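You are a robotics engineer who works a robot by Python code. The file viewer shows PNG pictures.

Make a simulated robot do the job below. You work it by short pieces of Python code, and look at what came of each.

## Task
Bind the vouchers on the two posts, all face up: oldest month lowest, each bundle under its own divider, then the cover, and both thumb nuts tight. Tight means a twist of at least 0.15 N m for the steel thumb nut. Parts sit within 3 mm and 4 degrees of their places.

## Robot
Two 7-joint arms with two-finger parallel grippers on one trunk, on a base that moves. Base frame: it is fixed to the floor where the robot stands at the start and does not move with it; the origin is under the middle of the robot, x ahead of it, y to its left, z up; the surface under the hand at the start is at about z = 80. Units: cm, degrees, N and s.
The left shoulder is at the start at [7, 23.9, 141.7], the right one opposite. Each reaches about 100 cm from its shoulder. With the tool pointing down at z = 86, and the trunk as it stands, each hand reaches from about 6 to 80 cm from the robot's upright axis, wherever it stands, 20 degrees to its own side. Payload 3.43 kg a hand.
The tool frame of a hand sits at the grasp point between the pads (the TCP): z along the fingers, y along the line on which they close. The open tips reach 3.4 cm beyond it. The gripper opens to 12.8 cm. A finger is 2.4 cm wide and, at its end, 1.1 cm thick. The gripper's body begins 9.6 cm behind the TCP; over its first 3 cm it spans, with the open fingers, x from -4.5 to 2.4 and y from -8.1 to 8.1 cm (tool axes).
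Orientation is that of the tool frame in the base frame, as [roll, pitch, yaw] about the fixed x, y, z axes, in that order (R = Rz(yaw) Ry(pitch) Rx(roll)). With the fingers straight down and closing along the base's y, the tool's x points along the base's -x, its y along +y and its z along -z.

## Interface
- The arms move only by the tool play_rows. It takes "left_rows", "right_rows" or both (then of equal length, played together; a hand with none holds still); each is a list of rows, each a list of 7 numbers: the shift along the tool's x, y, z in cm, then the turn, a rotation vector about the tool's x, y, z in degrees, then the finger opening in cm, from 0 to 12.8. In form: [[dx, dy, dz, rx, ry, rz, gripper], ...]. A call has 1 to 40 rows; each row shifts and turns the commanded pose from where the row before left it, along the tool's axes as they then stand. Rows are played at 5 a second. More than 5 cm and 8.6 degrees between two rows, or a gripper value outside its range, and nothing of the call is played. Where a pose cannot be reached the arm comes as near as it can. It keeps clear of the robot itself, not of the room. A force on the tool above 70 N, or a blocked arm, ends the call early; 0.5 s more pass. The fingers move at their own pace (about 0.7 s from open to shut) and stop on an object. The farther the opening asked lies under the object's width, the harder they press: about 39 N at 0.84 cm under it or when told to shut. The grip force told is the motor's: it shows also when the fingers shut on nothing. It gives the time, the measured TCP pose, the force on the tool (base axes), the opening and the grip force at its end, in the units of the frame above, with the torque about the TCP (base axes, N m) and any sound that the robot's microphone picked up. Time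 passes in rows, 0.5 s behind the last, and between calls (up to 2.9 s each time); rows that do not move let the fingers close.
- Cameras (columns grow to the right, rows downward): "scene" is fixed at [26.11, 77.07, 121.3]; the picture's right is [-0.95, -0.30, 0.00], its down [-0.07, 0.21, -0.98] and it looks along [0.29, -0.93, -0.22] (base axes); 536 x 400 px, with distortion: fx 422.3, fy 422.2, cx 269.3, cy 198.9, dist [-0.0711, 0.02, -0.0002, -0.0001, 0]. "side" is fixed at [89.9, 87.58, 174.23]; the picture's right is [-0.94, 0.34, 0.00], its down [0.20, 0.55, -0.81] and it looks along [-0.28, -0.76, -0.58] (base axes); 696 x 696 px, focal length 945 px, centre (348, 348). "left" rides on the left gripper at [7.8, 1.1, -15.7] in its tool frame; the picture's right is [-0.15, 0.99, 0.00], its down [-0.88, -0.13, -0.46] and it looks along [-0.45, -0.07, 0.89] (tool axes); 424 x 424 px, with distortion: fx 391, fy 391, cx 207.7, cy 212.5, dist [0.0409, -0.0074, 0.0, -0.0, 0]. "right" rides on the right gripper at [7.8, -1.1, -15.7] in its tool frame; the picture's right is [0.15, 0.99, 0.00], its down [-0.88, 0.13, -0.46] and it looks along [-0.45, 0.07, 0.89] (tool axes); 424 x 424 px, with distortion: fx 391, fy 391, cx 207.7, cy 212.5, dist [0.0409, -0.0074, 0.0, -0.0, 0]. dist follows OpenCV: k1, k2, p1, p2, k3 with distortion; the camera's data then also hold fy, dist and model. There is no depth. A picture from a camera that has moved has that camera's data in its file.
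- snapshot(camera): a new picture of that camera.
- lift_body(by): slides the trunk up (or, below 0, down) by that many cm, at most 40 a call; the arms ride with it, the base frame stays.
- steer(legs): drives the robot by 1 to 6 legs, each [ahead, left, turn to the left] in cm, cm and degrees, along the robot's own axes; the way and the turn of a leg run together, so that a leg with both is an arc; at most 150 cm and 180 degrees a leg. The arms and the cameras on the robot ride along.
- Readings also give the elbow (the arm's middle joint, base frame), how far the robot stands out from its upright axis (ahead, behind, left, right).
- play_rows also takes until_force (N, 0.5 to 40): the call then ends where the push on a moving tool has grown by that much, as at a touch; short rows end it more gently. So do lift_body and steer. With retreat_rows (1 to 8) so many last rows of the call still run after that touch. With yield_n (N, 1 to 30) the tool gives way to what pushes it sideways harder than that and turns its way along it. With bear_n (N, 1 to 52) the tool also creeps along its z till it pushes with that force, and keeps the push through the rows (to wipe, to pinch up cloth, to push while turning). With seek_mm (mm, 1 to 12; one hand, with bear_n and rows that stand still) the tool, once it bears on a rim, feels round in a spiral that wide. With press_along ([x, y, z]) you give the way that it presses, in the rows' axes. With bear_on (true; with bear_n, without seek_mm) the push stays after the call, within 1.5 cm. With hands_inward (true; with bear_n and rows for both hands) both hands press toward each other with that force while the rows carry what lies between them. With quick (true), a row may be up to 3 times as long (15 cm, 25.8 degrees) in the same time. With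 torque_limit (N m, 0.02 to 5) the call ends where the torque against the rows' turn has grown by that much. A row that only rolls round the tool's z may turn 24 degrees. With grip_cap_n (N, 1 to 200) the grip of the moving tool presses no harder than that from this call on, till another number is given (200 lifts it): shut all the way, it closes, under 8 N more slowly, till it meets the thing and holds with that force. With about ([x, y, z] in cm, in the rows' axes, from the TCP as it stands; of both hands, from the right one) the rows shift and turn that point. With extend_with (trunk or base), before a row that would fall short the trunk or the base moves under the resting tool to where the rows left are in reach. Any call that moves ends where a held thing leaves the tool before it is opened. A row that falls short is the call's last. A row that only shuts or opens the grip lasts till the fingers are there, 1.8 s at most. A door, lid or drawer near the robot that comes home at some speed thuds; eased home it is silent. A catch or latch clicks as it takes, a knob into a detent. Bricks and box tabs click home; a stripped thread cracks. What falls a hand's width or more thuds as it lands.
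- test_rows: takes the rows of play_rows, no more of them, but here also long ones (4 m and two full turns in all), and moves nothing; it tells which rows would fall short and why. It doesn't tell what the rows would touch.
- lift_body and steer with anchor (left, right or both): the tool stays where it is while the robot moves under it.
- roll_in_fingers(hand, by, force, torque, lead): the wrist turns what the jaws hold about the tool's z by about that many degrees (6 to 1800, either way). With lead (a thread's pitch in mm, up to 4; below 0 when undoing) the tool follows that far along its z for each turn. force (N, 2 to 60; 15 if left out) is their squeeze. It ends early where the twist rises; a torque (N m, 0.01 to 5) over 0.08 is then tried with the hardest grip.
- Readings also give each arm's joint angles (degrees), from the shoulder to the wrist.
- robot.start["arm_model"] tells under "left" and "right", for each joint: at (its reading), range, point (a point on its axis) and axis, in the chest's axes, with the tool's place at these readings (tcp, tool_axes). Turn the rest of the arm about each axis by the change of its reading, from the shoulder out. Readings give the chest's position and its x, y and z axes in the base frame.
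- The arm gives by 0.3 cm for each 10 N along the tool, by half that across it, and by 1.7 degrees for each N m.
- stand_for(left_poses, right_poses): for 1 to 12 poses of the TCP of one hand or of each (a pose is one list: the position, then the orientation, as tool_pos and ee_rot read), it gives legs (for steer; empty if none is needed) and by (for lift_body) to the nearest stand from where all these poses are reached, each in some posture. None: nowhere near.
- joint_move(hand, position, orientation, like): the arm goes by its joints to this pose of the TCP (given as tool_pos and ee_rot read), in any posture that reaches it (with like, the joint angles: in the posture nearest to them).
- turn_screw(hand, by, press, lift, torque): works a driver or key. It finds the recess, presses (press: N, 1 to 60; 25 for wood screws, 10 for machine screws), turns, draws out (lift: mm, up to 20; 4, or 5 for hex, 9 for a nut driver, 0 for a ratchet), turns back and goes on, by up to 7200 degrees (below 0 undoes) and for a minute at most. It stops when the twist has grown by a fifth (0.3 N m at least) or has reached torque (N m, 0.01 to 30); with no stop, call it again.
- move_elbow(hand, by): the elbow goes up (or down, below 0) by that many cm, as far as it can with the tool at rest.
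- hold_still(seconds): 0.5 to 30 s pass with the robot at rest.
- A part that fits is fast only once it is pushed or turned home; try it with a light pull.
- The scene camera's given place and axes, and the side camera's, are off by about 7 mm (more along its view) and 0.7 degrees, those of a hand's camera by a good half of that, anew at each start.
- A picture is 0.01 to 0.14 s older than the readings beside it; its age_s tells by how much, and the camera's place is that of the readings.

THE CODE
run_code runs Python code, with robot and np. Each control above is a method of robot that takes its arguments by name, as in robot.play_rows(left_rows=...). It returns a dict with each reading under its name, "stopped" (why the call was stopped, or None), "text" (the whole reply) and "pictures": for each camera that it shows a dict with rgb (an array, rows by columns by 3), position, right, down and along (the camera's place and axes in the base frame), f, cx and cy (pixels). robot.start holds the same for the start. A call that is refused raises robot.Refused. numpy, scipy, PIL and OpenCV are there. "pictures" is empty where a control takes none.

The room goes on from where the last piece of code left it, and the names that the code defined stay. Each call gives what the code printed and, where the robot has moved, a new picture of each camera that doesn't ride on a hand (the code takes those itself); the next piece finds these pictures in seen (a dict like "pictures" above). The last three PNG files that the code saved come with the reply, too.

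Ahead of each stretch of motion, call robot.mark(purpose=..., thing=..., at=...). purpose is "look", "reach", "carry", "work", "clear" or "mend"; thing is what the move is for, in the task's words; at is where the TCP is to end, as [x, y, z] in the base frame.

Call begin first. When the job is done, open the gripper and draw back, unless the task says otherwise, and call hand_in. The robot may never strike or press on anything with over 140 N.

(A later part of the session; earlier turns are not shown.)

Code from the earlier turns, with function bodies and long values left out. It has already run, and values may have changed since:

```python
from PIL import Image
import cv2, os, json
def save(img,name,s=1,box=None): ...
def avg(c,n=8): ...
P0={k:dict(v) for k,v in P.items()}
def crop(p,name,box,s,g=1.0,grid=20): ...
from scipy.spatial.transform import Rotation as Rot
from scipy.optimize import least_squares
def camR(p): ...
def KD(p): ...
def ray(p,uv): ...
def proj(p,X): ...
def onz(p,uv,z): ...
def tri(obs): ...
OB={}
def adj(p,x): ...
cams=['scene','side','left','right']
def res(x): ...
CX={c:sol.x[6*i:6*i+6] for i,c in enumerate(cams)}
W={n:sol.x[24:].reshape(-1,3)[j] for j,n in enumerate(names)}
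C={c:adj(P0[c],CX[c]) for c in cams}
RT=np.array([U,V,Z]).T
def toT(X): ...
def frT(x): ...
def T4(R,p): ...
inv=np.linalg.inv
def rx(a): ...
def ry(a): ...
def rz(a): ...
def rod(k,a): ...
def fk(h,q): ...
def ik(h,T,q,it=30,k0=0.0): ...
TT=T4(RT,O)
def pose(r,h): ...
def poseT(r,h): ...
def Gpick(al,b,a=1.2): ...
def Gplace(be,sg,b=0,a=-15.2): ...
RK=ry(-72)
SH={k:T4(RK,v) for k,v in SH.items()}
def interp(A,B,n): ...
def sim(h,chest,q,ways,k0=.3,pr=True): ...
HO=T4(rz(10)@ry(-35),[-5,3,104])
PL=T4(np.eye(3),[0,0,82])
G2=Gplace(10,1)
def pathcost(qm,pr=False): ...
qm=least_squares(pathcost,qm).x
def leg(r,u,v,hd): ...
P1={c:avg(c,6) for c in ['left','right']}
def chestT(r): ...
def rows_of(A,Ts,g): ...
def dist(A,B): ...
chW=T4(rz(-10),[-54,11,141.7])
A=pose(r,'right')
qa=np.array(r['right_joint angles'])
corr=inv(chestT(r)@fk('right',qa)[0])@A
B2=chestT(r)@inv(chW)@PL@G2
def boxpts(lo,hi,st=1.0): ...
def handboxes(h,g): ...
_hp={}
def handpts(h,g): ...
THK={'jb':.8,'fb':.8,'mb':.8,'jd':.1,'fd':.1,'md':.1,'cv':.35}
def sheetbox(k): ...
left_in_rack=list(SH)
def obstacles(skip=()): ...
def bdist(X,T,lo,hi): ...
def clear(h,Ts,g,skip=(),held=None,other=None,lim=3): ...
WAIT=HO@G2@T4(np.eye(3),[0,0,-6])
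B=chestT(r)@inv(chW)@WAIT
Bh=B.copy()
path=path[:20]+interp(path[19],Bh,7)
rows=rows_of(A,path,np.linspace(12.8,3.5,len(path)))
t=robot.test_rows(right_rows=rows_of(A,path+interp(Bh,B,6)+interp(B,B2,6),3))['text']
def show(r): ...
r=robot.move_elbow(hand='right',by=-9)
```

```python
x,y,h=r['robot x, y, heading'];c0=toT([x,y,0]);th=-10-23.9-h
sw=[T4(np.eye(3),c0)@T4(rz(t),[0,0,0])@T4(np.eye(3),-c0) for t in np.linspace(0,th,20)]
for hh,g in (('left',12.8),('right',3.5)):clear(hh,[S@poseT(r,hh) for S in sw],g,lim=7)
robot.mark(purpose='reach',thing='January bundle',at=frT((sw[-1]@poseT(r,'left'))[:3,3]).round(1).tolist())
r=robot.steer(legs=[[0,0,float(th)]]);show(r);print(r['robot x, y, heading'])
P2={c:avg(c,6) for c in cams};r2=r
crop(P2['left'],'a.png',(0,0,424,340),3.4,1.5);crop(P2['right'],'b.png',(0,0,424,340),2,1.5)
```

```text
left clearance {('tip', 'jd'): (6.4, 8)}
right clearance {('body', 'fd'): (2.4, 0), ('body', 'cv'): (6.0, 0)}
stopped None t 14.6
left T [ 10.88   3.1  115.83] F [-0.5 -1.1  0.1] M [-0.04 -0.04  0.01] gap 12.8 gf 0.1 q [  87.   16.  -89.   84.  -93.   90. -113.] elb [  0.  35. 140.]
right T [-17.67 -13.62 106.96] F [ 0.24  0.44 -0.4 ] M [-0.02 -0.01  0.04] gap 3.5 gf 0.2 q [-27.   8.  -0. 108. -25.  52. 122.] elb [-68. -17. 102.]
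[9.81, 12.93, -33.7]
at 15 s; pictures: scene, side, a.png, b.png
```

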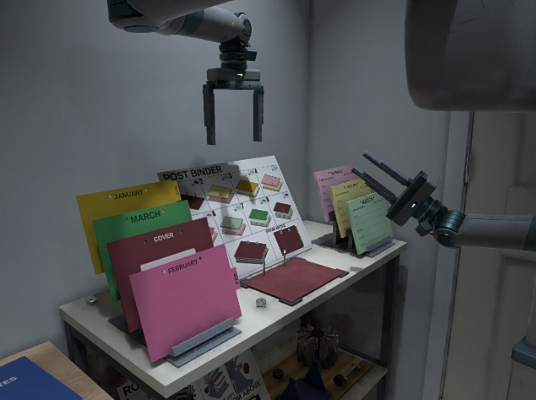

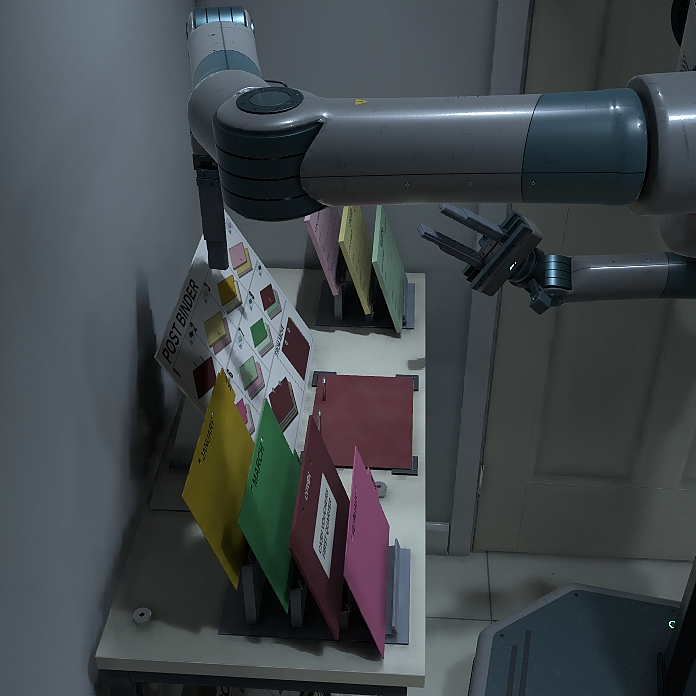

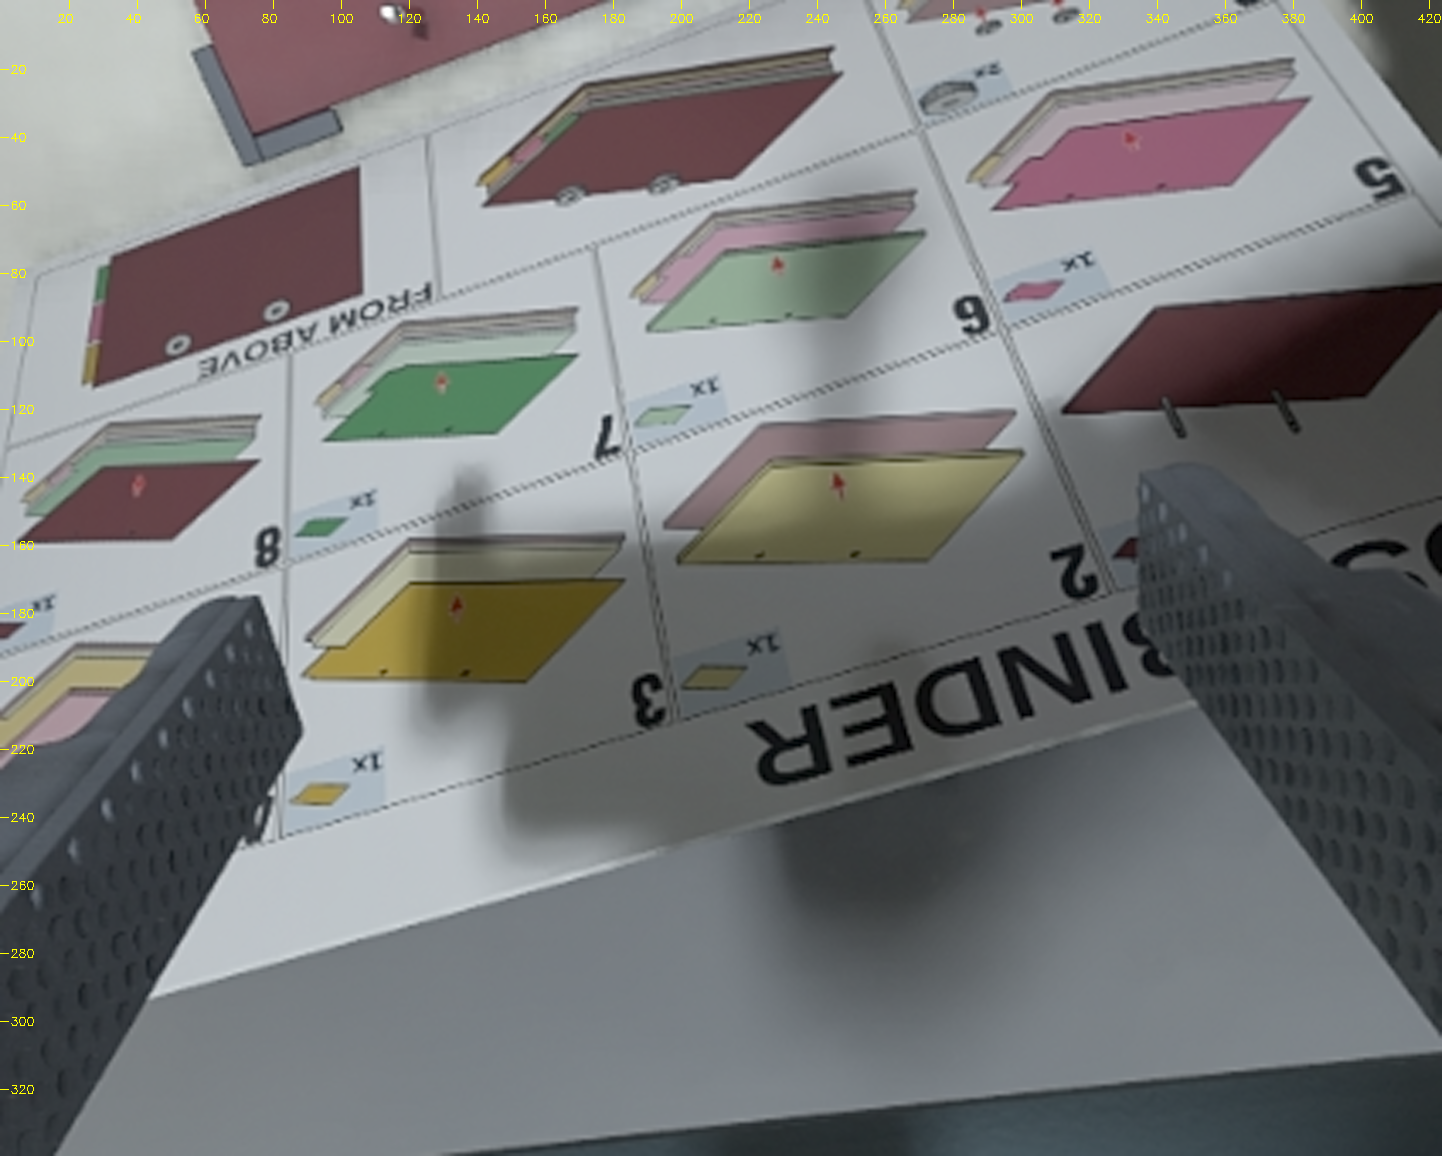

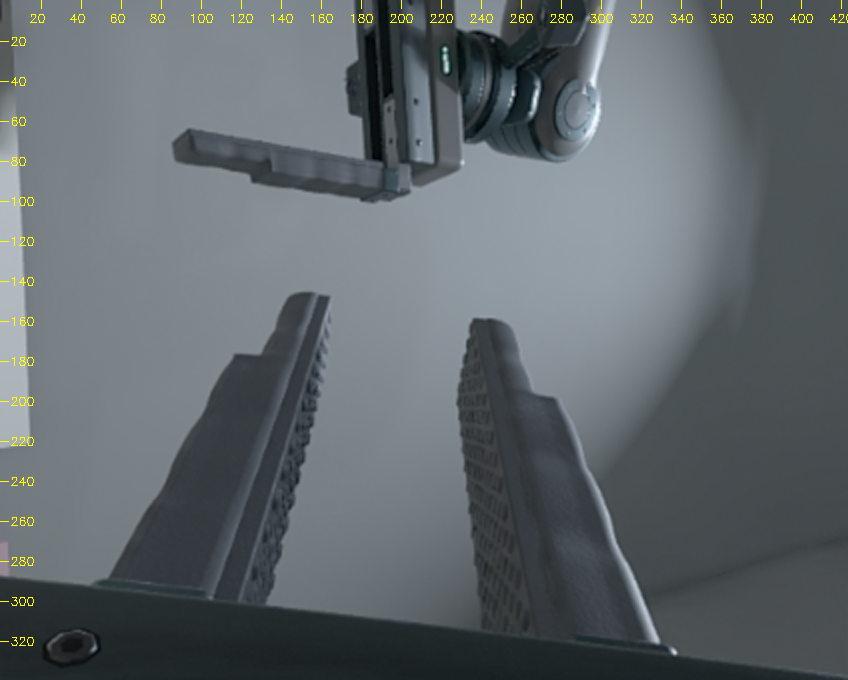

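```python
def tr(x=0,y=0,z=0):return T4(np.eye(3),[x,y,z])
def lerp(A,B,t):
    rv=Rot.from_matrix(A[:3,:3].T@B[:3,:3]).as_rotvec();return T4(A[:3,:3]@Rot.from_rotvec(rv*t).as_matrix(),A[:3,3]*(1-t)+B[:3,3]*t)
def plan(ways,v=4.0,w=7.8,n=None,sm=2.0,delay=0):
    """ways: poses; v may be a list per segment. Corners are rounded, ends eased."""
    vs=np.broadcast_to(v,len(ways)-1)
    d=np.array([max(dist(a,b)[0]/vi,dist(a,b)[1]/w,1e-6) for a,b,vi in zip(ways[:-1],ways[1:],vs)])
    N=int(np.ceil(d.sum()+sm));N=max(N,(n or 0)-delay);ts=np.r_[0,np.cumsum(d)]*(N-sm)/d.sum()
    def at(t):
        t=np.clip(t,0,ts[-1]);i=min(np.searchsorted(ts,t,side='right')-1,len(d)-1);return lerp(ways[i],ways[i+1],(t-ts[i])/(ts[i+1]-ts[i]))
    out=[ways[0]]*delay
    for k in range(1,N+1):
        S=[at(k-s) for s in np.linspace(0,sm,9)]
        out.append(T4(Rot.from_matrix([s[:3,:3] for s in S]).mean().as_matrix(),np.mean([s[:3,3] for s in S],0)))
    return out
CMD={h:poseT(r,h) for h in ('left','right')};GAP={'left':12.8,'right':3.5}
def pad(Ts,g,n):
    g=list(np.broadcast_to(g,len(Ts)));return list(Ts)+[Ts[-1]]*(n-len(Ts)),g+[g[-1]]*(n-len(g))
def go(left=None,right=None,test=False,quiet=False,**kw):
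    global r
    mv={h:m for h,m in (('left',left),('right',right)) if m is not None};n=max(len(m[0]) for m in mv.values())
    mv={h:pad(*m,n) for h,m in mv.items()}
    args={h+'_rows':rows_of(CMD[h],*m) for h,m in mv.items()}
    t=robot.test_rows(**args)['text']
    if test or not t.startswith('every'):
        print(n,'rows:',t)
        if not test: raise RuntimeError(t)
        return
    r=robot.play_rows(**args,**kw)
    for h,m in mv.items():
        GAP[h]=m[1][-1];CMD[h]=m[0][-1] if r['stopped'] is None else poseT(r,h)
    if not quiet:
        show(r)
        for h in mv:print(h,'meas-cmd',poseT(r,h)[:3,3]-mv[h][0][-1][:3,3],Rot.from_matrix(poseT(r,h)[:3,:3]@mv[h][0][-1][:3,:3].T).as_rotvec(degrees=True))
    return r
def mark(p,thing,T):robot.mark(purpose=p,thing=thing,at=frT(T[:3,3]).round(1).tolist())
# hand camera mounts
MNT={h:inv(pose(robot.start,h))@T4(camR(P0[h]),P0[h]['position']) for h in ('left','right')}
def camat(h,T):
    M=TT@T@MNT[h];p=dict(P0[h]);p['position']=M[:3,3];p['right'],p['down'],p['along']=M[:3,:3].T;return p
G=Gpick(55,6);G2=Gplace(0,1)
HO=T4(ry(-40),[-7,-2,102]);WAIT=HO@G2@tr(z=-5.5)
LOOK=T4((SH['jb']@G)[:3,:3],[-5,2,94.5])
print(toT(camat('left',LOOK)['position']),proj(camat('left',LOOK),frT([[0,4,85],[0,-4,85],[-2.5,4,87],[-2.5,-4,87],[-1.7,-22.5,98.7]])))
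pl=plan([CMD['left'],LOOK]);pr_=plan([CMD['right'],WAIT],n=len(pl));gl=np.linspace(12.8,2.2,len(pl))
gl=np.maximum(2.2,np.linspace(12.8,-6,len(pl)))
clear('left',pl,gl,other=(pr_,3.5),lim=6);clear('right',pr_,3.5,lim=6)
go(left=(pl,gl),right=(pr_,3.5),test=True)
clear('left',[HO@G],.8,other=([HO@G2],3.5),lim=6);clear('right',[HO@G2,PL@G2],3.5,lim=6)
for k in SH: print(k,end=' ');clear('left',[SH[k]@G],THK[k]+1.4,skip=(k,),lim=4)
```

```text
[ -0.82   4.55 111.31] [[ 102.    272.57]
 [  91.79  152.47]
 [ 143.5   266.83]
 [ 130.92  140.85]
 [  72.01 -418.47]]
left clearance {('body', 'card'): (5.7, 10), ('body', 'md'): (5.9, 16)}
right clearance {}
17 rows: every row is in reach
left clearance {('body', 'jd'): (3.7, 0), ('body', 'md'): (5.5, 0)}
right clearance {('body', 'table'): (4.8, 0), ('tip', 'table'): (-0.6, 1), ('fin', 'table'): (-0.8, 1)}
jb left clearance {('tip', 'fb'): (1.6, 0), ('tip', 'backfb'): (2.4, 0), ('tip', 'lipfb'): (3.9, 0), ('tip', 'mb'): (2.2, 0), ('fin', 'fb'): (0.9, 0), ('fin', 'backfb'): (1.7, 0), ('body', 'fb'): (2.8, 0)}
jd left clearance {('tip', 'md'): (2.8, 0), ('body', 'wallB'): (1.9, 0)}
fb left clearance {('tip', 'jb'): (2.3, 0), ('body', 'card'): (3.3, 0)}
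fd left clearance {('tip', 'cv'): (2.0, 0), ('tip', 'backcv'): (2.4, 0), ('tip', 'lipcv'): (3.5, 0), ('fin', 'cv'): (1.3, 0), ('fin', 'backcv'): (1.7, 0), ('body', 'md'): (0.2, 0), ('body', 'cv'): (2.1, 0)}
mb left clearance {('tip', 'jb'): (1.5, 0), ('tip', 'backjb'): (2.3, 0), ('tip', 'lipjb'): (4.0, 0), ('fin', 'jb'): (0.8, 0), ('fin', 'backjb'): (1.6, 0), ('body', 'jb'): (2.9, 0), ('body', 'fb'): (-0.2, 0)}
md left clearance {('tip', 'jd'): (2.3, 0), ('tip', 'backjd'): (2.4, 0), ('tip', 'lipjd'): (4.0, 0), ('tip', 'cv'): (2.4, 0), ('fin', 'jd'): (1.6, 0), ('fin', 'backjd'): (1.7, 0), ('body', 'jd'): (2.8, 0)}
cv left clearance {('tip', 'fd'): (2.9, 0), ('tip', 'md'): (2.2, 0), ('tip', 'backmd'): (2.3, 0), ('fin', 'md'): (1.5, 0), ('fin', 'backmd'): (1.6, 0), ('body', 'jd'): (0.3, 0), ('body', 'md'): (3.2, 0)}
at 15 s; pictures: scene, side
```

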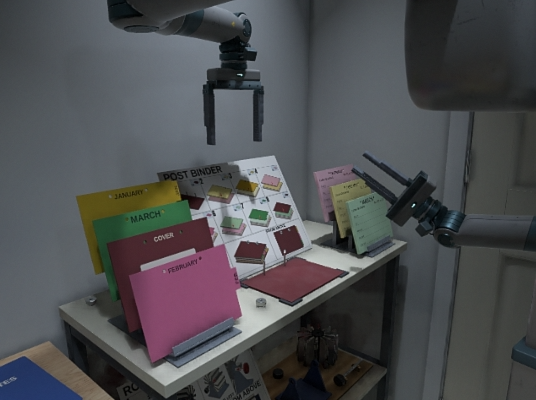

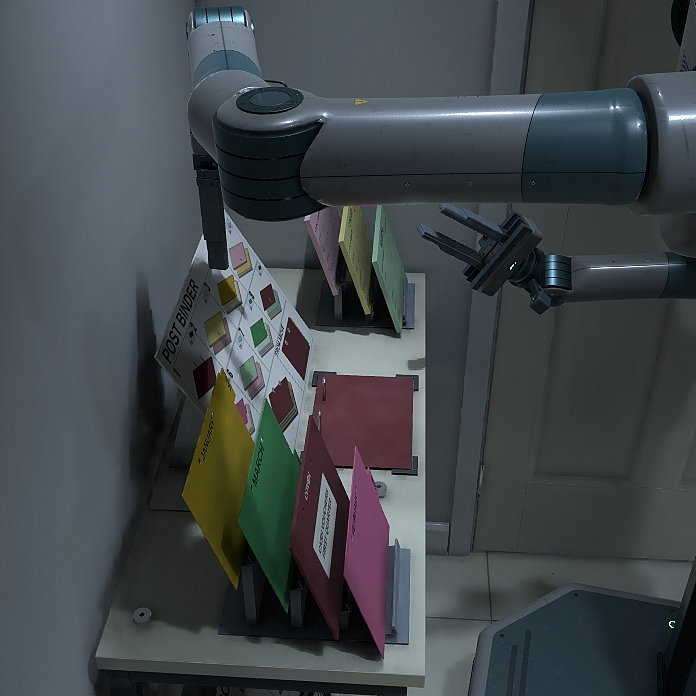

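```python
k='jb';GR=SH[k]@G;PRE=GR@tr(z=-6)
pl=plan([CMD['left'],GR@tr(z=-14),PRE]);pr_=plan([CMD['right'],WAIT],n=len(pl)-4)
gl=np.maximum(2.2,np.linspace(12.8,-4,len(pl)))
clear('left',pl,gl,other=(pr_,3.5),lim=4)
mark('reach','January bundle',GR)
go(left=(pl,gl),right=(pr_,3.5))
def hcam(h,n=4):
    p=avg(h,n);return adj(p,CX[h])
def overlay(p,name,box,s,Xs,g=1.4,lines=(),grid=20):
    im=crop(p,name,box,s,g,grid)
    f=lambda X:((proj(p,frT(X))+.5-np.array(box[:2]))*s-.5)
    if len(Xs):
        for x,y in f(np.array(Xs)):cv2.drawMarker(im,(int(round(x)),int(round(y))),(255,0,0),cv2.MARKER_CROSS,9,1)
    for L in lines:
        for a,b in zip(L[:-1],L[1:]):
            for x,y in f(np.linspace(a,b,25)):
                if abs(x)<1e4 and abs(y)<1e4:cv2.circle(im,(int(round(x)),int(round(y))),1,(0,255,255),-1)
    Image.fromarray(im).save(name);return im
def ap(T,X):return np.array(X,float)@T[:3,:3].T+T[:3,3]
def outline(k,S,side=1):
    e=.3 if k=='cv' else 0;n=side*THK[k]/2
    return ap(S,[[1.2+e,10.5+e,n],[1.2+e,-10.5-e,n],[-13.6-e,-10.5-e,n],[-13.6-e,10.5+e,n],[1.2+e,10.5+e,n]])
def holes(k,S,side=1):return ap(S,[[0,4,side*THK[k]/2],[0,-4,side*THK[k]/2]])
pl3=hcam('left');r3=r
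overlay(pl3,'a.png',(0,0,424,340),3.4,np.vstack([holes(j,SH[j]) for j in ('jb','fb','mb')]),lines=[outline(j,SH[j],s) for j in ('jb','fb','mb') for s in (1,-1)]);
```

```text
left clearance {('body', 'wallB'): (3.4, 7), ('tip', 'fb'): (1.6, 18), ('fin', 'fb'): (0.9, 18), ('tip', 'jb'): (1.6, 18), ('tip', 'backfb'): (2.7, 18)}
stopped None t 19.6
left T [  0.09 -23.55 103.62] F [-0.28 -0.34  0.2 ] M [0.01 0.   0.  ] gap 2.2 gf 0.0 q [ 67.  -2. -83.  65. -87.  58. -17.] elb [ -5.  22. 125.]
right T [-22.95  -2.04  88.7 ] F [-0.51 -0.33  0.  ] M [-0.04  0.04  0.  ] gap 3.5 gf 0.1 q [-20.  -8.  -8.  59. -11.  88.  86.] elb [-61.  -5. 101.]
{"left joints allow a turn about the tool's z of": [150.0, -190.0], "right joints allow a turn about the tool's z of": [120.0, 0.0]}
left meas-cmd [-0.1   0.01  0.2 ] [0.13 0.17 0.1 ]
right meas-cmd [-0.09 -0.04  0.01] [-0.2  0.2 -0. ]
at 20 s; pictures: scene, side, a.png
```

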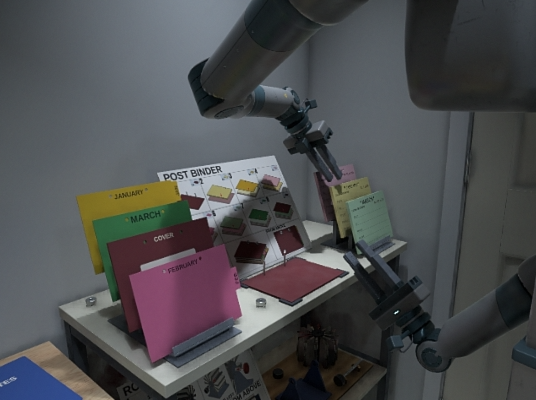

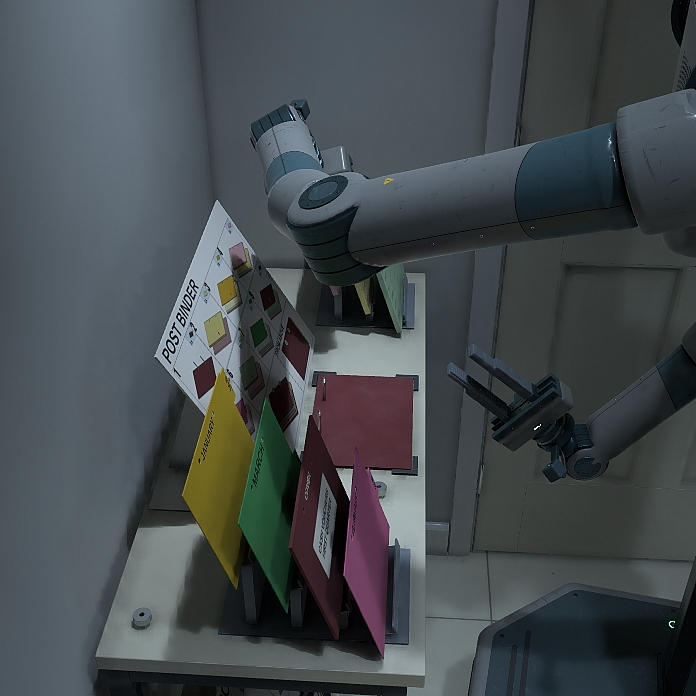

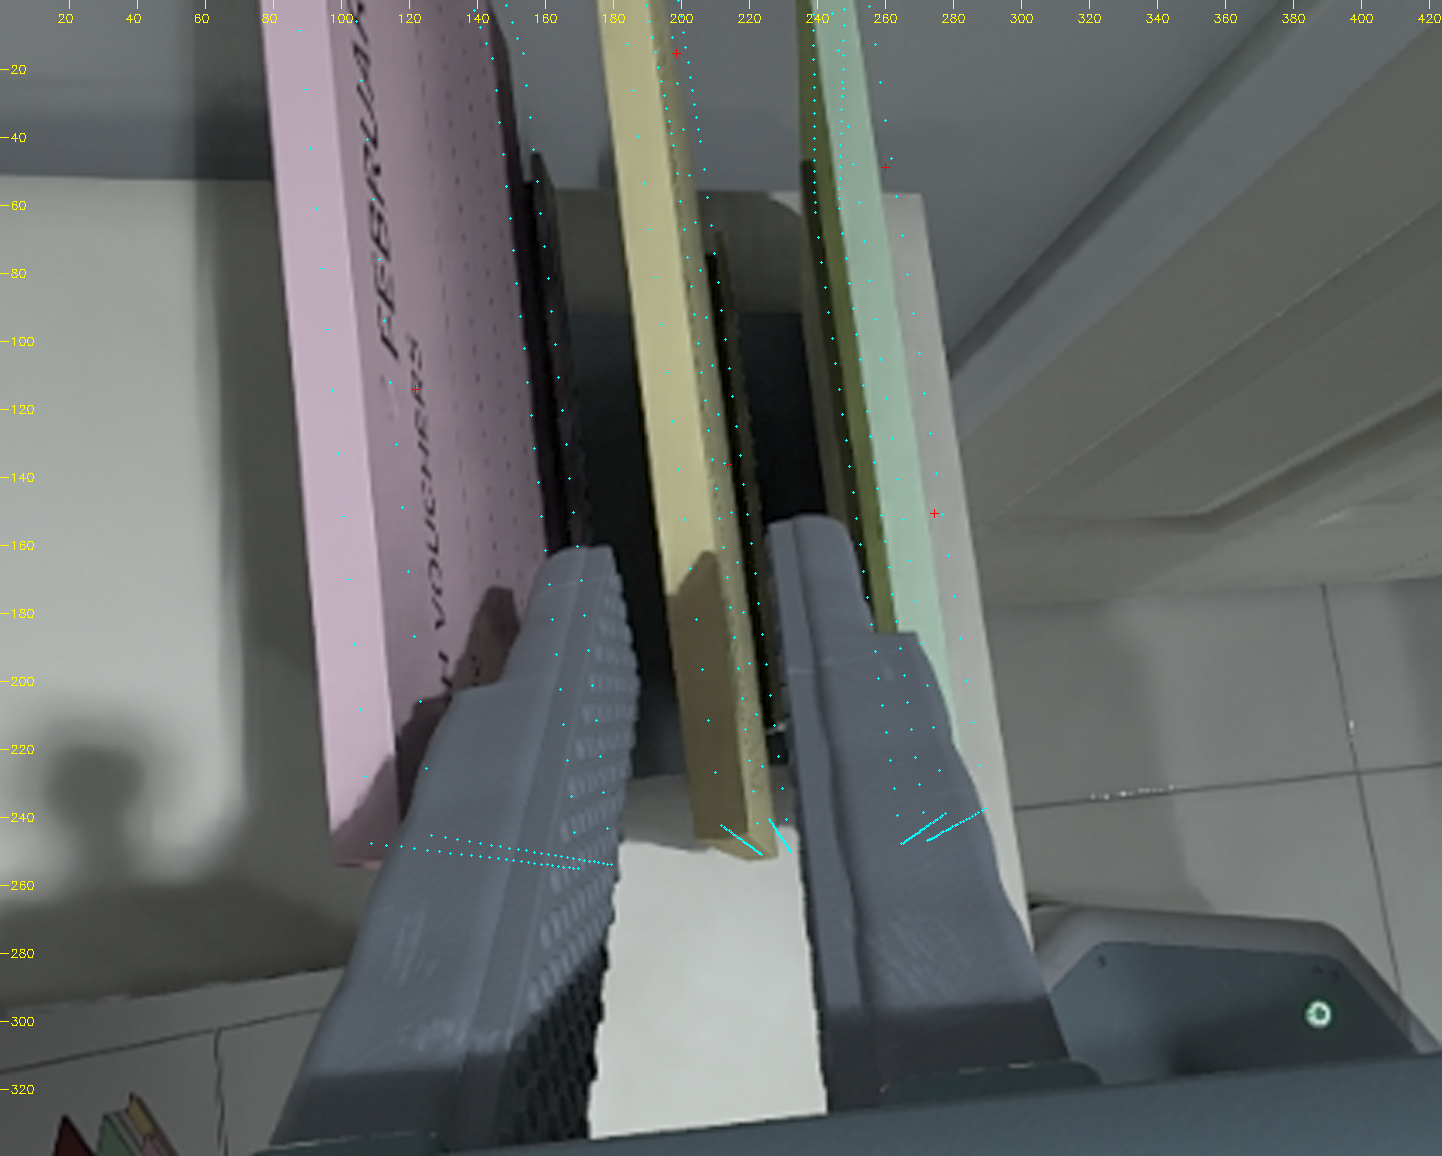

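```python
PIC={'scene':('scene',P0['scene']),'side':('side',P0['side']),'left':('left',P0['left']),'right':('right',P0['right']),
     'R1':('right',P1['right']),'L1':('left',P1['left']),'L2':('left',P2['left']),'L3':('left',avg('left',1))}
def add(pic,s,d,off=(0,0)):
    for n,v in d.items():OB.setdefault(n,[]).append((pic,np.array(off)+np.array(v)/s-.5))
add('R1',3.4,dict(n1=(1078,118),n2=(856,888),bBL=(780,207),pLt=(705,28),cTL=(592,962),jdTR=(851,851),mdTR=(987,694),cvTR=(1113,541),fdTR=(1229,403),fdBR=(1212,248),rkFR=(1299,257),tBL=(846,978),jdhR=(980,964),mdhR=(1102,812),cvBR=(1118,343)))
add('left',3.4,dict(cvBR=(713,73),k1=(424,810),k5=(476,595),k5b=(202,526),k5c=(369,627)))
add('R1',3.4,dict(k5=(755,586),k5b=(610,410),k5c=(688,565),k1b=(495,532)))
OB['k5']=[OB['k5'][0]];OB['k5b']=[OB['k5b'][0]];OB['k5c']=[OB['k5c'][0]]
for n in ('k1','k1b'):OB.pop(n)
add('L2',3.4,dict(k5=(1311,98),k5b=(991,210),k5c=(1231,185),bBR=(252,137),pRt=(388,12)))
add('L1',2,dict(fdBL=(128,62),tBL=(38,424)));OB['fdBL'].pop()
add('L3',3.4,dict(jbTL=(744,833),jbBL=(777,856)))
OB['pLt']=[('side',np.array([319,410.7])),('left',np.array([22,26.5])),('R1',np.array([705,28])/3.4-.5)]
OB['pRt']=[('side',np.array([323.7,377.5])),('scene',np.array([284.3,249.5])),('right',np.array([317.7,170.6])),('L2',np.array([386,12])/3.4-.5)]
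OB['bBL']=[o for o in OB['bBL'] if o[0]!='scene']
# finger edges: (hand, pixel, y of the inner face)
FE=[('left',(610,548),-1.1),('left',(768,523),1.1),('left',(258,596),-6.4),('left',(1137,473),6.4),
    ('right',(1100,585),6.4),('right',(245,458),-6.4),('right',(331*1.7,296*1.7),-1.75),('right',(474*1.7,319*1.7),1.75)]
def handcamT(h,x):
    p=dict(P0[h]);M=MNT[h];p['position']=M[:3,3];p['right'],p['down'],p['along']=M[:3,:3].T;return adj(p,x)
def bundle():
    global CX,W,C,PX
    names=list(OB);hp=[k for k in PIC if k not in('scene','side')]
    X0=np.array([tri([(PIC[c][1],uv) for c,uv in OB[n]])[0] for n in names])
    idx={c:[(j,uv) for j,n in enumerate(names) for cc,uv in OB[n] if cc==c] for c in PIC}
    idx={c:([j for j,_ in v],np.array([uv for _,uv in v])) for c,v in idx.items() if v}
    n0=24+6*len(hp)+3
    def cam(x,c):
        d=x[6*cams.index(PIC[c][0]):][:6]
        if c in hp:d=d+x[24+6*hp.index(c):][:6]
        return adj(PIC[c][1],d)
    def res(x):
        X=x[n0:].reshape(-1,3);rr=[]
        for c,(js,uvs) in idx.items(): rr+=list(((proj(cam(x,c),X[js])-uvs)/0.5).ravel())
        for i,c in enumerate(cams):
            s=1 if i<2 else .55
            rr+=list(x[6*i:6*i+3]/(np.array([.4,.4,.7])*s))+list(x[6*i+3:6*i+6]/(.45*s))
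        rr+=list((x[24:n0-3].reshape(-1,6)/[.08,.08,.08,.1,.1,.1]).ravel())
        fx,fy,fz=x[n0-3:n0];rr+=[fx/.1,fy/.15,fz/.1]
        for h,uv,y in FE: rr+=list((proj(handcamT(h,x[6*cams.index(h):][:6]),[1.2+fx,y+np.sign(y)*fy,3.4+fz])[0]-(np.array(uv)/3.4-.5))/.7)
        g=lambda n:X[names.index(n)]
        rr+=[(g('tFL')[2]-g('tBL')[2])/.1,(g('tFL')[2]-g('tFR')[2])/.1,(g('pLt')[2]-g('pRt')[2])/.05]
        for a,b in [('pLt','pRt'),('jdhL','jdhR'),('mdhL','mdhR'),('cvhL','cvhR')]:rr.append((np.linalg.norm(g(a)-g(b))-8)/.05)
        return np.array(rr)
    s=least_squares(res,np.r_[np.zeros(n0),X0.ravel()],loss='soft_l1',max_nfev=40);x=s.x
    CX={c:x[6*i:6*i+6] for i,c in enumerate(cams)};print(CX,x[n0-3:n0]);print(dict(zip(hp,x[24:n0-3].reshape(-1,6))))
    W={n:x[n0:].reshape(-1,3)[j] for j,n in enumerate(names)};C={c:cam(x,c) for c in PIC}
    for n in names: print(n,toT(W[n]),max(np.abs(proj(C[c],W[n])[0]-uv).max() for c,uv in OB[n]).round(1),end=' | ')
    print([(proj(handcamT(h,CX[h]),[1.2+x[n0-3],y+np.sign(y)*x[n0-2],3.4+x[n0-1]])[0]-(np.array(uv)/3.4-.5)).round(1).tolist() for h,uv,y in FE])
bundle()
```

```text
{'scene': array([-0.6 , -1.23, -0.39, -0.46,  0.24,  0.05]), 'side': array([ 0.07,  0.39, -0.51, -0.02,  0.19, -0.06]), 'left': array([ 0.05, -0.08,  0.48, -0.25,  0.04, -0.08]), 'right': array([ 0.13,  0.18, -0.09, -0.17,  0.3 , -0.18])} [0.03 0.08 0.01]
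{'left': array([ 0.01,  0.  ,  0.01, -0.03,  0.03, -0.  ]), 'right': array([-0.04,  0.05,  0.03, -0.06, -0.04, -0.03]), 'R1': array([ 0.07, -0.06, -0.04,  0.04,  0.06,  0.06]), 'L1': array([-0.02, -0.01, -0.01,  0.02, -0.03,  0.01]), 'L2': array([ 0.01,  0.01,  0.02, -0.01,  0.01,  0.  ]), 'L3': array([ 0.01, -0.  ,  0.  , -0.01, -0.  ,  0.  ])}
jdTL [ 10.19  44.29 106.  ] 0.3 | jdTR [ 10.18  23.4  106.03] 0.7 | jdBL [ 5.48 44.36 91.97] 0.2 | jdhL [  9.72  37.9  104.95] 0.1 | jdhR [  9.75  29.91 104.89] 0.3 | mdTL [  4.69  44.29 102.39] 0.0 | mdTR [  4.69  23.41 102.4 ] 0.6 | mdBL [-0.05 44.36 88.41] 0.1 | mdhL [  4.19  37.92 101.36] 0.1 | mdhR [  4.23  29.9  101.39] 0.4 | cvTL [-0.82 44.74 99.55] 0.1 | cvTR [-0.9  23.02 99.58] 0.5 | cvBL [-5.8  44.83 84.94] 0.2 | cvhL [-1.42 37.89 98.27] 0.1 | cvhR [-1.39 29.87 98.24] 0.2 | fdTL [-6.36 44.37 95.35] 0.1 | fdTR [-6.36 23.4  95.24] 0.6 | fdBL [-10.95  44.22  81.06] 0.2 | fdBR [-11.03  23.43  81.28] 0.1 | fdhL [-6.86 37.98 94.13] 0.4 | fdhR [-6.82 29.89 94.24] 0.6 | tFL [-15.86  45.23  79.82] 0.1 | tBL [22.94 45.29 79.82] 0.3 | tFR [-15.75 -44.96  79.83] 0.3 | bBR [  1.75 -10.57  80.36] 0.7 | bFR [-13.84 -10.5   80.6 ] 0.3 | bFL [-13.85  11.03  80.47] 0.2 | bBL [ 1.7  11.26 80.12] 0.2 | pRt [ 0.11 -3.66 85.03] 0.6 | pRb [ 0.18 -3.73 80.58] 0.3 | pLt [ 0.14  4.33 85.02] 0.6 | pLb [ 0.15  4.58 80.63] 0.8 | n1 [-9.27 15.86 81.28] 0.2 | n2 [18.54 39.94 81.18] 0.3 | cTL [ 18.36  21.42 106.41] 0.4 | cTR [ 18.36 -20.85 106.47] 0.1 | mbTL [ -7.1  -22.26  95.33] 0.5 | mbTLb [ -6.3  -22.25  95.44] 0.4 | mbTR [ -7.07 -43.41  95.32] 0.1 | mbBL [-11.61 -22.25  81.37] 1.3 | jbTL [ -1.54 -22.19  98.75] 0.3 | jbBL [ -6.15 -22.19  84.95] 0.9 | fbTL [  3.99 -22.24 102.48] 0.0 | fbBL [ -0.74 -21.94  88.8 ] 0.1 | rkFL [-13.86  41.28  80.22] 0.2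 | rkFR [-13.85  26.36  80.28] 0.1 | rkBL [ 8.99 41.33 80.14] 0.0 | cvBR [-5.73 23.04 84.92] 0.0 | k5 [ 9.97 19.78 92.49] 0.2 | k5b [10.02 11.41 92.37] 0.1 | k5c [11.07 17.02 94.23] 0.0 | [[-0.4, -0.2], [0.1, 0.5], [0.2, 0.1], [0.1, -0.5], [0.4, -0.5], [0.1, 0.3], [-0.0, 0.8], [-0.6, -0.4]]
at 20 s; pictures: none, as the robot has not moved
```

```python
for j,v in dict(jb=(-1.5,-32.7,97.55),fb=(4.03,-32.7,101.15),mb=(-7.05,-32.75,93.98),jd=(9.77,33.88,104.92),md=(4.24,33.88,101.33),cv=(-1.25,33.88,98.18),fd=(-6.8,33.88,94.13)).items():SH[j]=T4(RK,v)
pl3=hcam('left')
overlay(pl3,'a.png',(60,0,320,270),5,np.vstack([holes(j,SH[j]) for j in ('jb','fb','mb')]),lines=[outline(j,SH[j],s) for j in ('jb','fb','mb') for s in (1,-1)]);
```

```text
at 20 s; pictures: a.png
```

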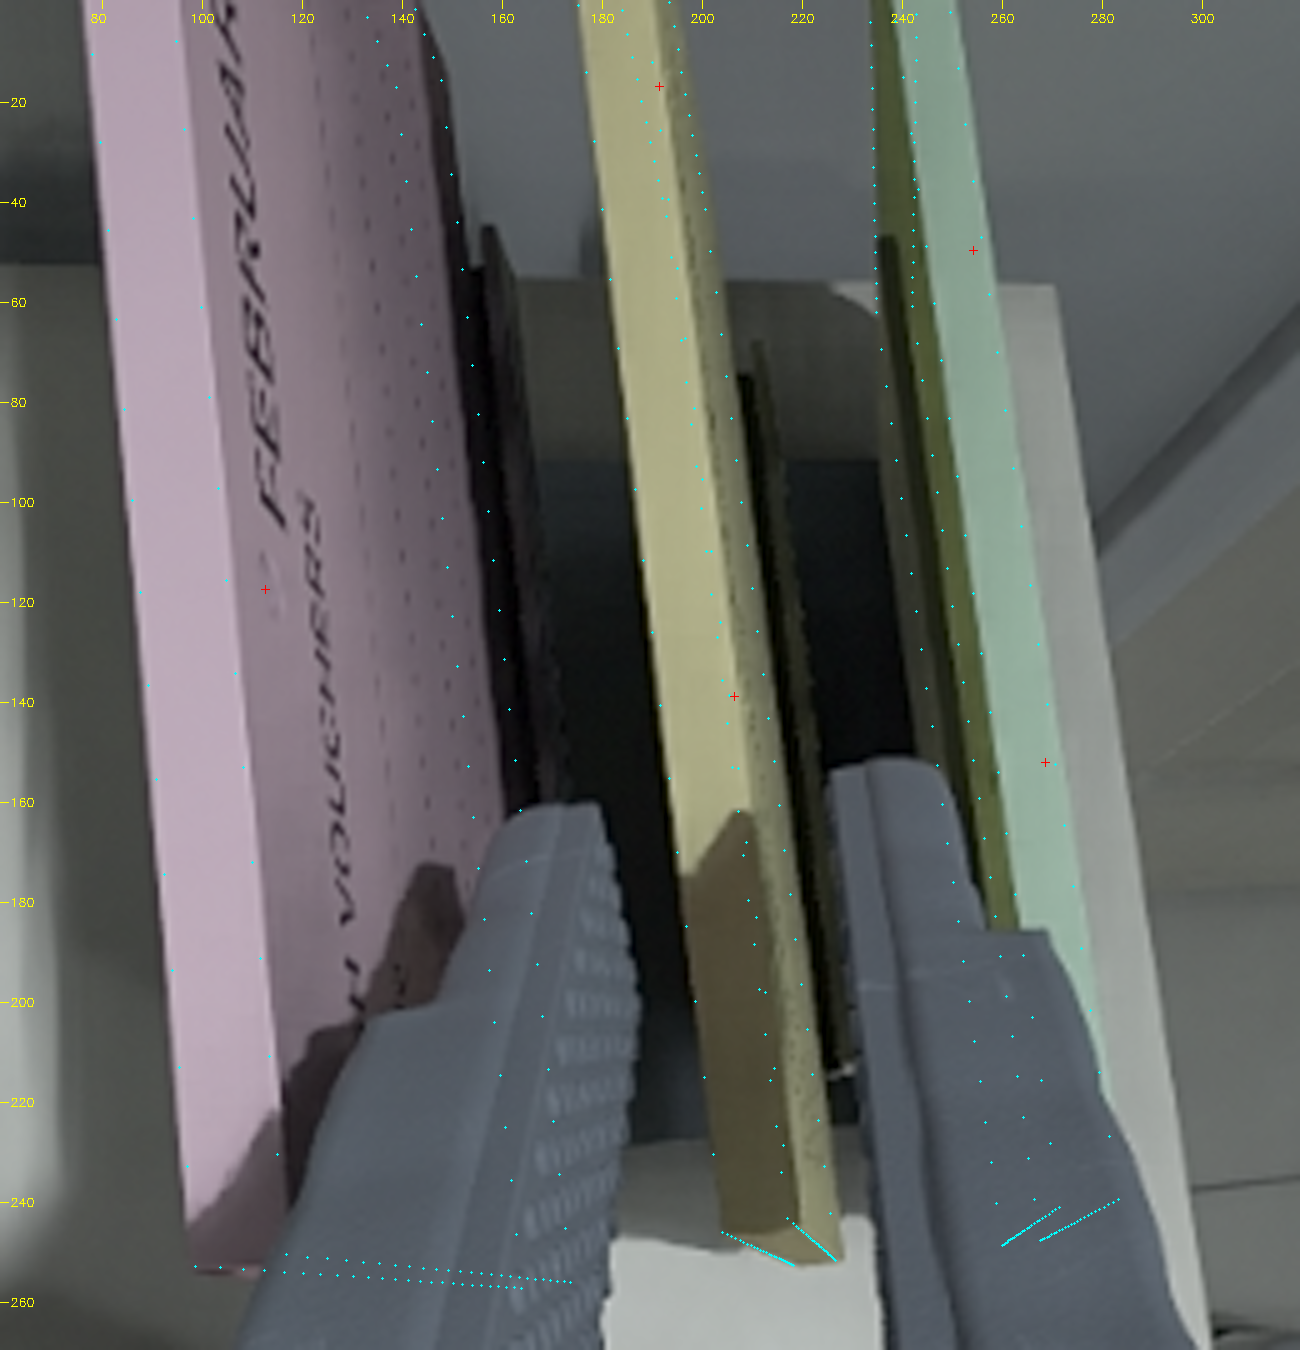

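```python
for j in ('jb','fb','mb'):THK[j]=.9
GR=SH[k]@G
pl=plan([CMD['left'],GR],v=2.0);gl=[2.2]*len(pl)+[0]
go(left=(pl+[GR],gl))
p=hcam('left');overlay(p,'a.png',(60,0,320,340),3.5,[],lines=[outline(j,SH[j],s) for j in ('jb','fb','mb') for s in (1,-1)]);
```

```text
stopped None t 21.7
left T [ -1.27 -26.95  98.85] F [1.56 0.91 1.7 ] M [ 0.09 -0.12  0.09] gap 0.85 gf 38.9 q [ 63.  -8. -84.  55. -88.  55. -22.] elb [ -8.  18. 123.]
right T [-22.95  -2.05  88.68] F [ 0.11  1.47 -0.4 ] M [-0.02 -0.01 -0.02] gap 3.5 gf 0.2 q [-20.  -8.  -8.  59. -11.  88.  86.] elb [-61.  -5. 101.]
{"left joints allow a turn about the tool's z of": [150.0, -190.0]}
left meas-cmd [-0.14 -0.25  0.16] [ 0.22  0.19 -0.1 ]
at 22 s; pictures: scene, side, a.png
```

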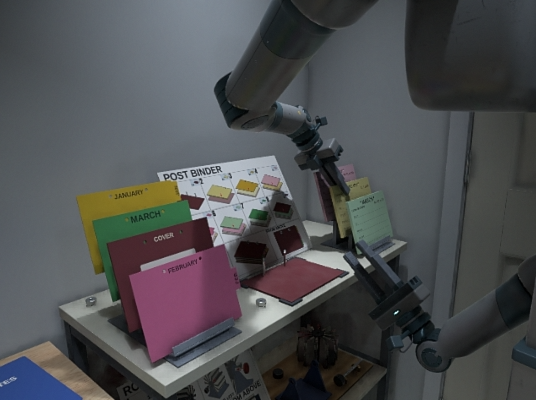

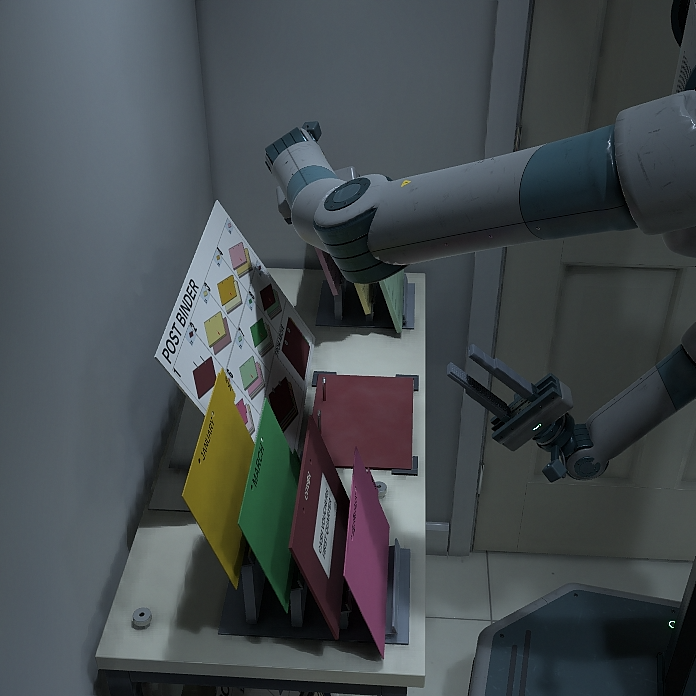

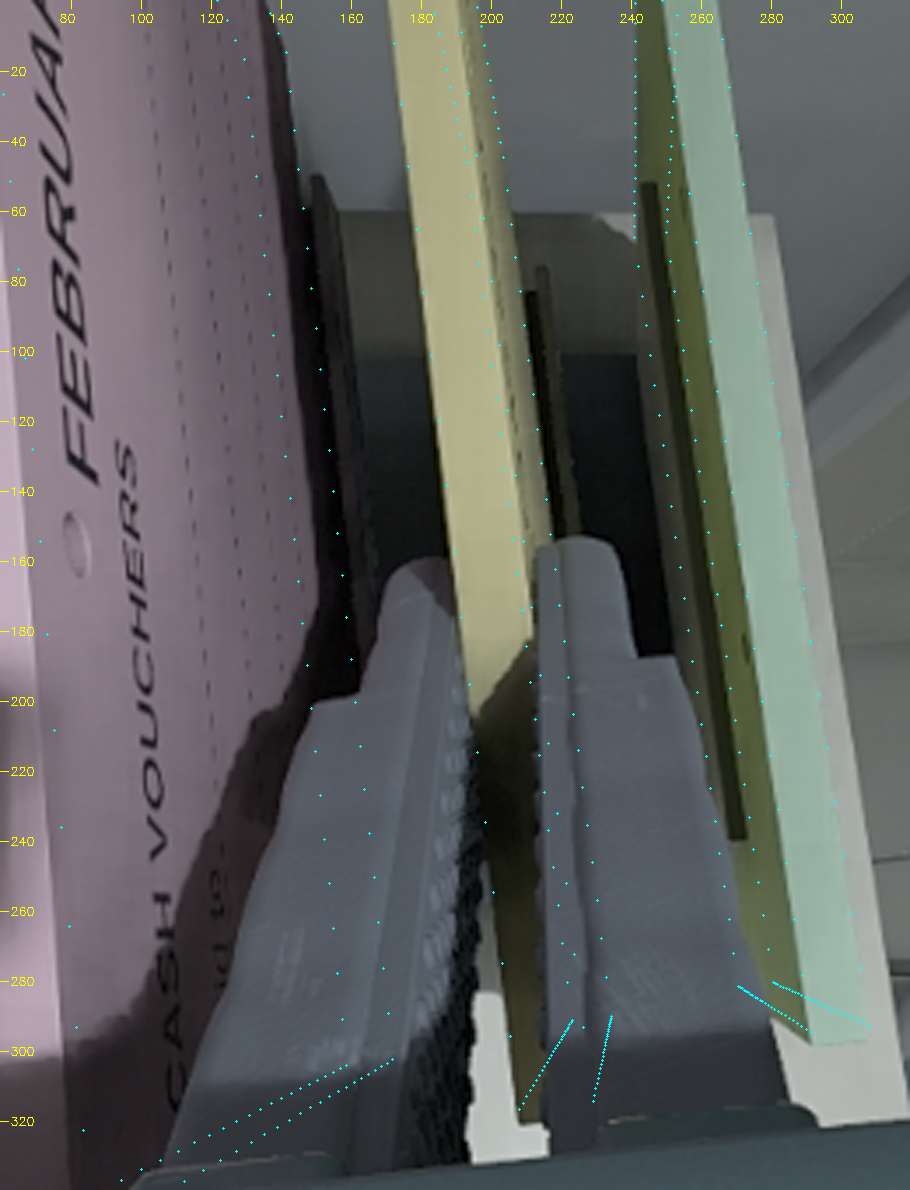

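```python
def carry_path(k,G,HO):
    s=1 if k[1]=='b' else -1;S=SH[k]
    return plan([S@G,S@tr(5)@G,S@tr(12,s*9)@G,lerp(S@tr(12,s*24),HO,.3)@G,HO@G],v=[2,3.6,4,3.6])
pl=carry_path(k,G,HO);left_in_rack.remove(k)
clear('left',pl,.9,held=(k,G),other=([CMD['right']],3.5),lim=3.5)
clear('left',pl[4:],.9,held=(k,G),lim=2.5)
go(left=(pl,0),test=True)
for T in pl: print((T@inv(G))[:3,3],end=' ')
```

```text
left clearance {('tip', 'backjb'): (1.8, 0), ('tip', 'fb'): (2.1, 0), ('tip', 'backfb'): (3.0, 0), ('tip', 'mb'): (3.1, 0), ('fin', 'fb'): (1.4, 0), ('fin', 'backfb'): (2.3, 0), ('body', 'fb'): (3.3, 0), ('sheet', 'wallR'): (2.8, 0), ('sheet', 'backjb'): (-0.0, 4), ('sheet', 'lipjb'): (-0.5, 0), ('sheet', 'fb'): (3.2, 0), ('sheet', 'lipfb'): (2.1, 3), ('sheet', 'mb'): (0.9, 9), ('sheet', 'backmb'): (2.8, 2)}
left clearance {('tip', 'fb'): (2.1, 0), ('sheet', 'backjb'): (-0.0, 0), ('sheet', 'lipfb'): (2.2, 0), ('sheet', 'mb'): (0.9, 5)}
15 rows: every row is in reach
[ -1.33 -32.7   98.07] [ -0.89 -32.7   99.43] [ -0.27 -32.48 101.33] [  0.37 -31.1  103.31] [  1.04 -28.55 105.38] [  1.68 -25.7  107.37] [  1.83 -22.45 108.43] [  1.4  -18.74 108.35] [  0.77 -14.85 107.87] [  0.14 -10.96 107.4 ] [ -0.87  -7.61 106.63] [ -2.58  -5.26 105.33] [ -4.79  -3.62 103.66] [ -6.39  -2.45 102.46] [ -7.  -2. 102.]
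at 22 s; pictures: scene, side
```

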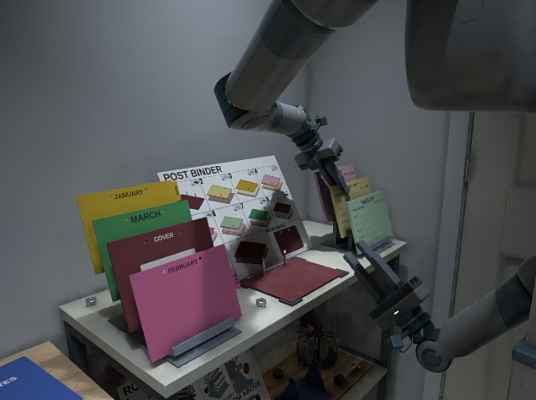

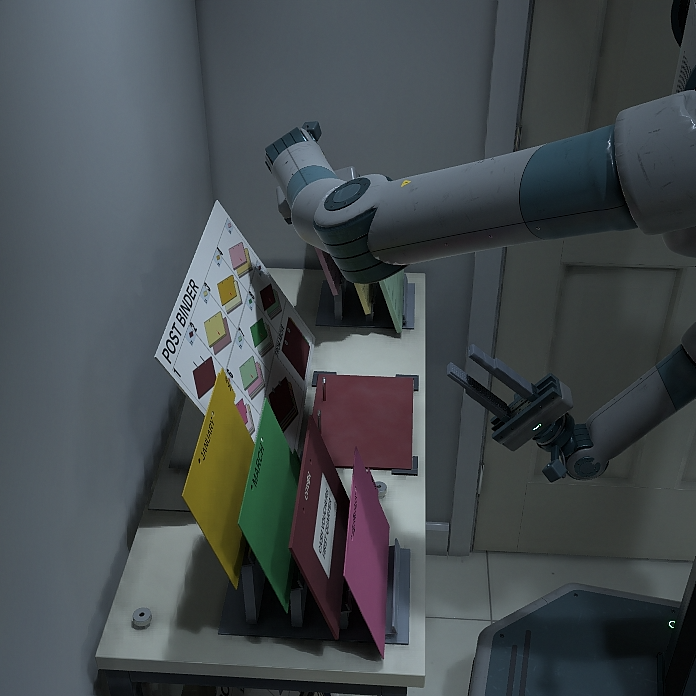

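```python
def carry_path(k,G,HO):
    s=1 if k[1]=='b' else -1;S=SH[k]
    return plan([S@G,S@tr(4.5)@G,S@tr(11,s*9,.4)@G,S@tr(10,s*22.5,.8)@G,HO@G],v=[2,3.6,4,3.6])
pl=carry_path(k,G,HO)
clear('left',pl[4:],.9,held=(k,G),other=([CMD['right']],3.5),lim=3.5)
mark('carry','January bundle',HO@G)
go(left=(pl,0))
def fcam(c,n=4):return adj(avg(c,n),CX[c])
def look3(k,S,hand='right',sb=(290,230,470,470),cb=(220,130,400,320)):
    global PC
    PC={c:fcam(c) for c in ('side','scene',hand)}
    L=[outline(k,S,s) for s in (1,-1)]
    a=overlay(PC['side'],'a.png',sb,4,holes(k,S),lines=L);b=overlay(PC['scene'],'b.png',cb,5,holes(k,S),lines=L)
    overlay(PC[hand],'c.png',(0,0,424,340),3,holes(k,S),lines=L)
look3(k,HO)
```

```text
left clearance {('tip', 'fb'): (2.4, 0), ('fin', 'fb'): (3.1, 0), ('sheet', 'backjb'): (0.2, 0), ('sheet', 'fb'): (3.5, 0), ('sheet', 'lipfb'): (2.4, 0), ('sheet', 'mb'): (2.0, 5)}
stopped None t 25.9
left T [ -6.13   4.06 102.85] F [ 0.41  0.07 -3.2 ] M [ 0.15 -0.11  0.  ] gap 0.85 gf 38.9 q [ 56.  30. -77.  88. -61.  72. -21.] elb [ -8.  46. 120.]
right T [-23.01  -1.93  88.44] F [-0.03  0.31  0.8 ] M [ 0.02 -0.   -0.01] gap 3.5 gf 0.0 q [-20.  -8.  -8.  59. -11.  88.  86.] elb [-61.  -5. 101.]
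{"left joints allow a turn about the tool's z of": [150.0, -240.0]}
left meas-cmd [-0.05  0.06  0.08] [-0.1  -0.16  0.03]
at 26 s; pictures: scene, side, a.png, b.png, c.png
```

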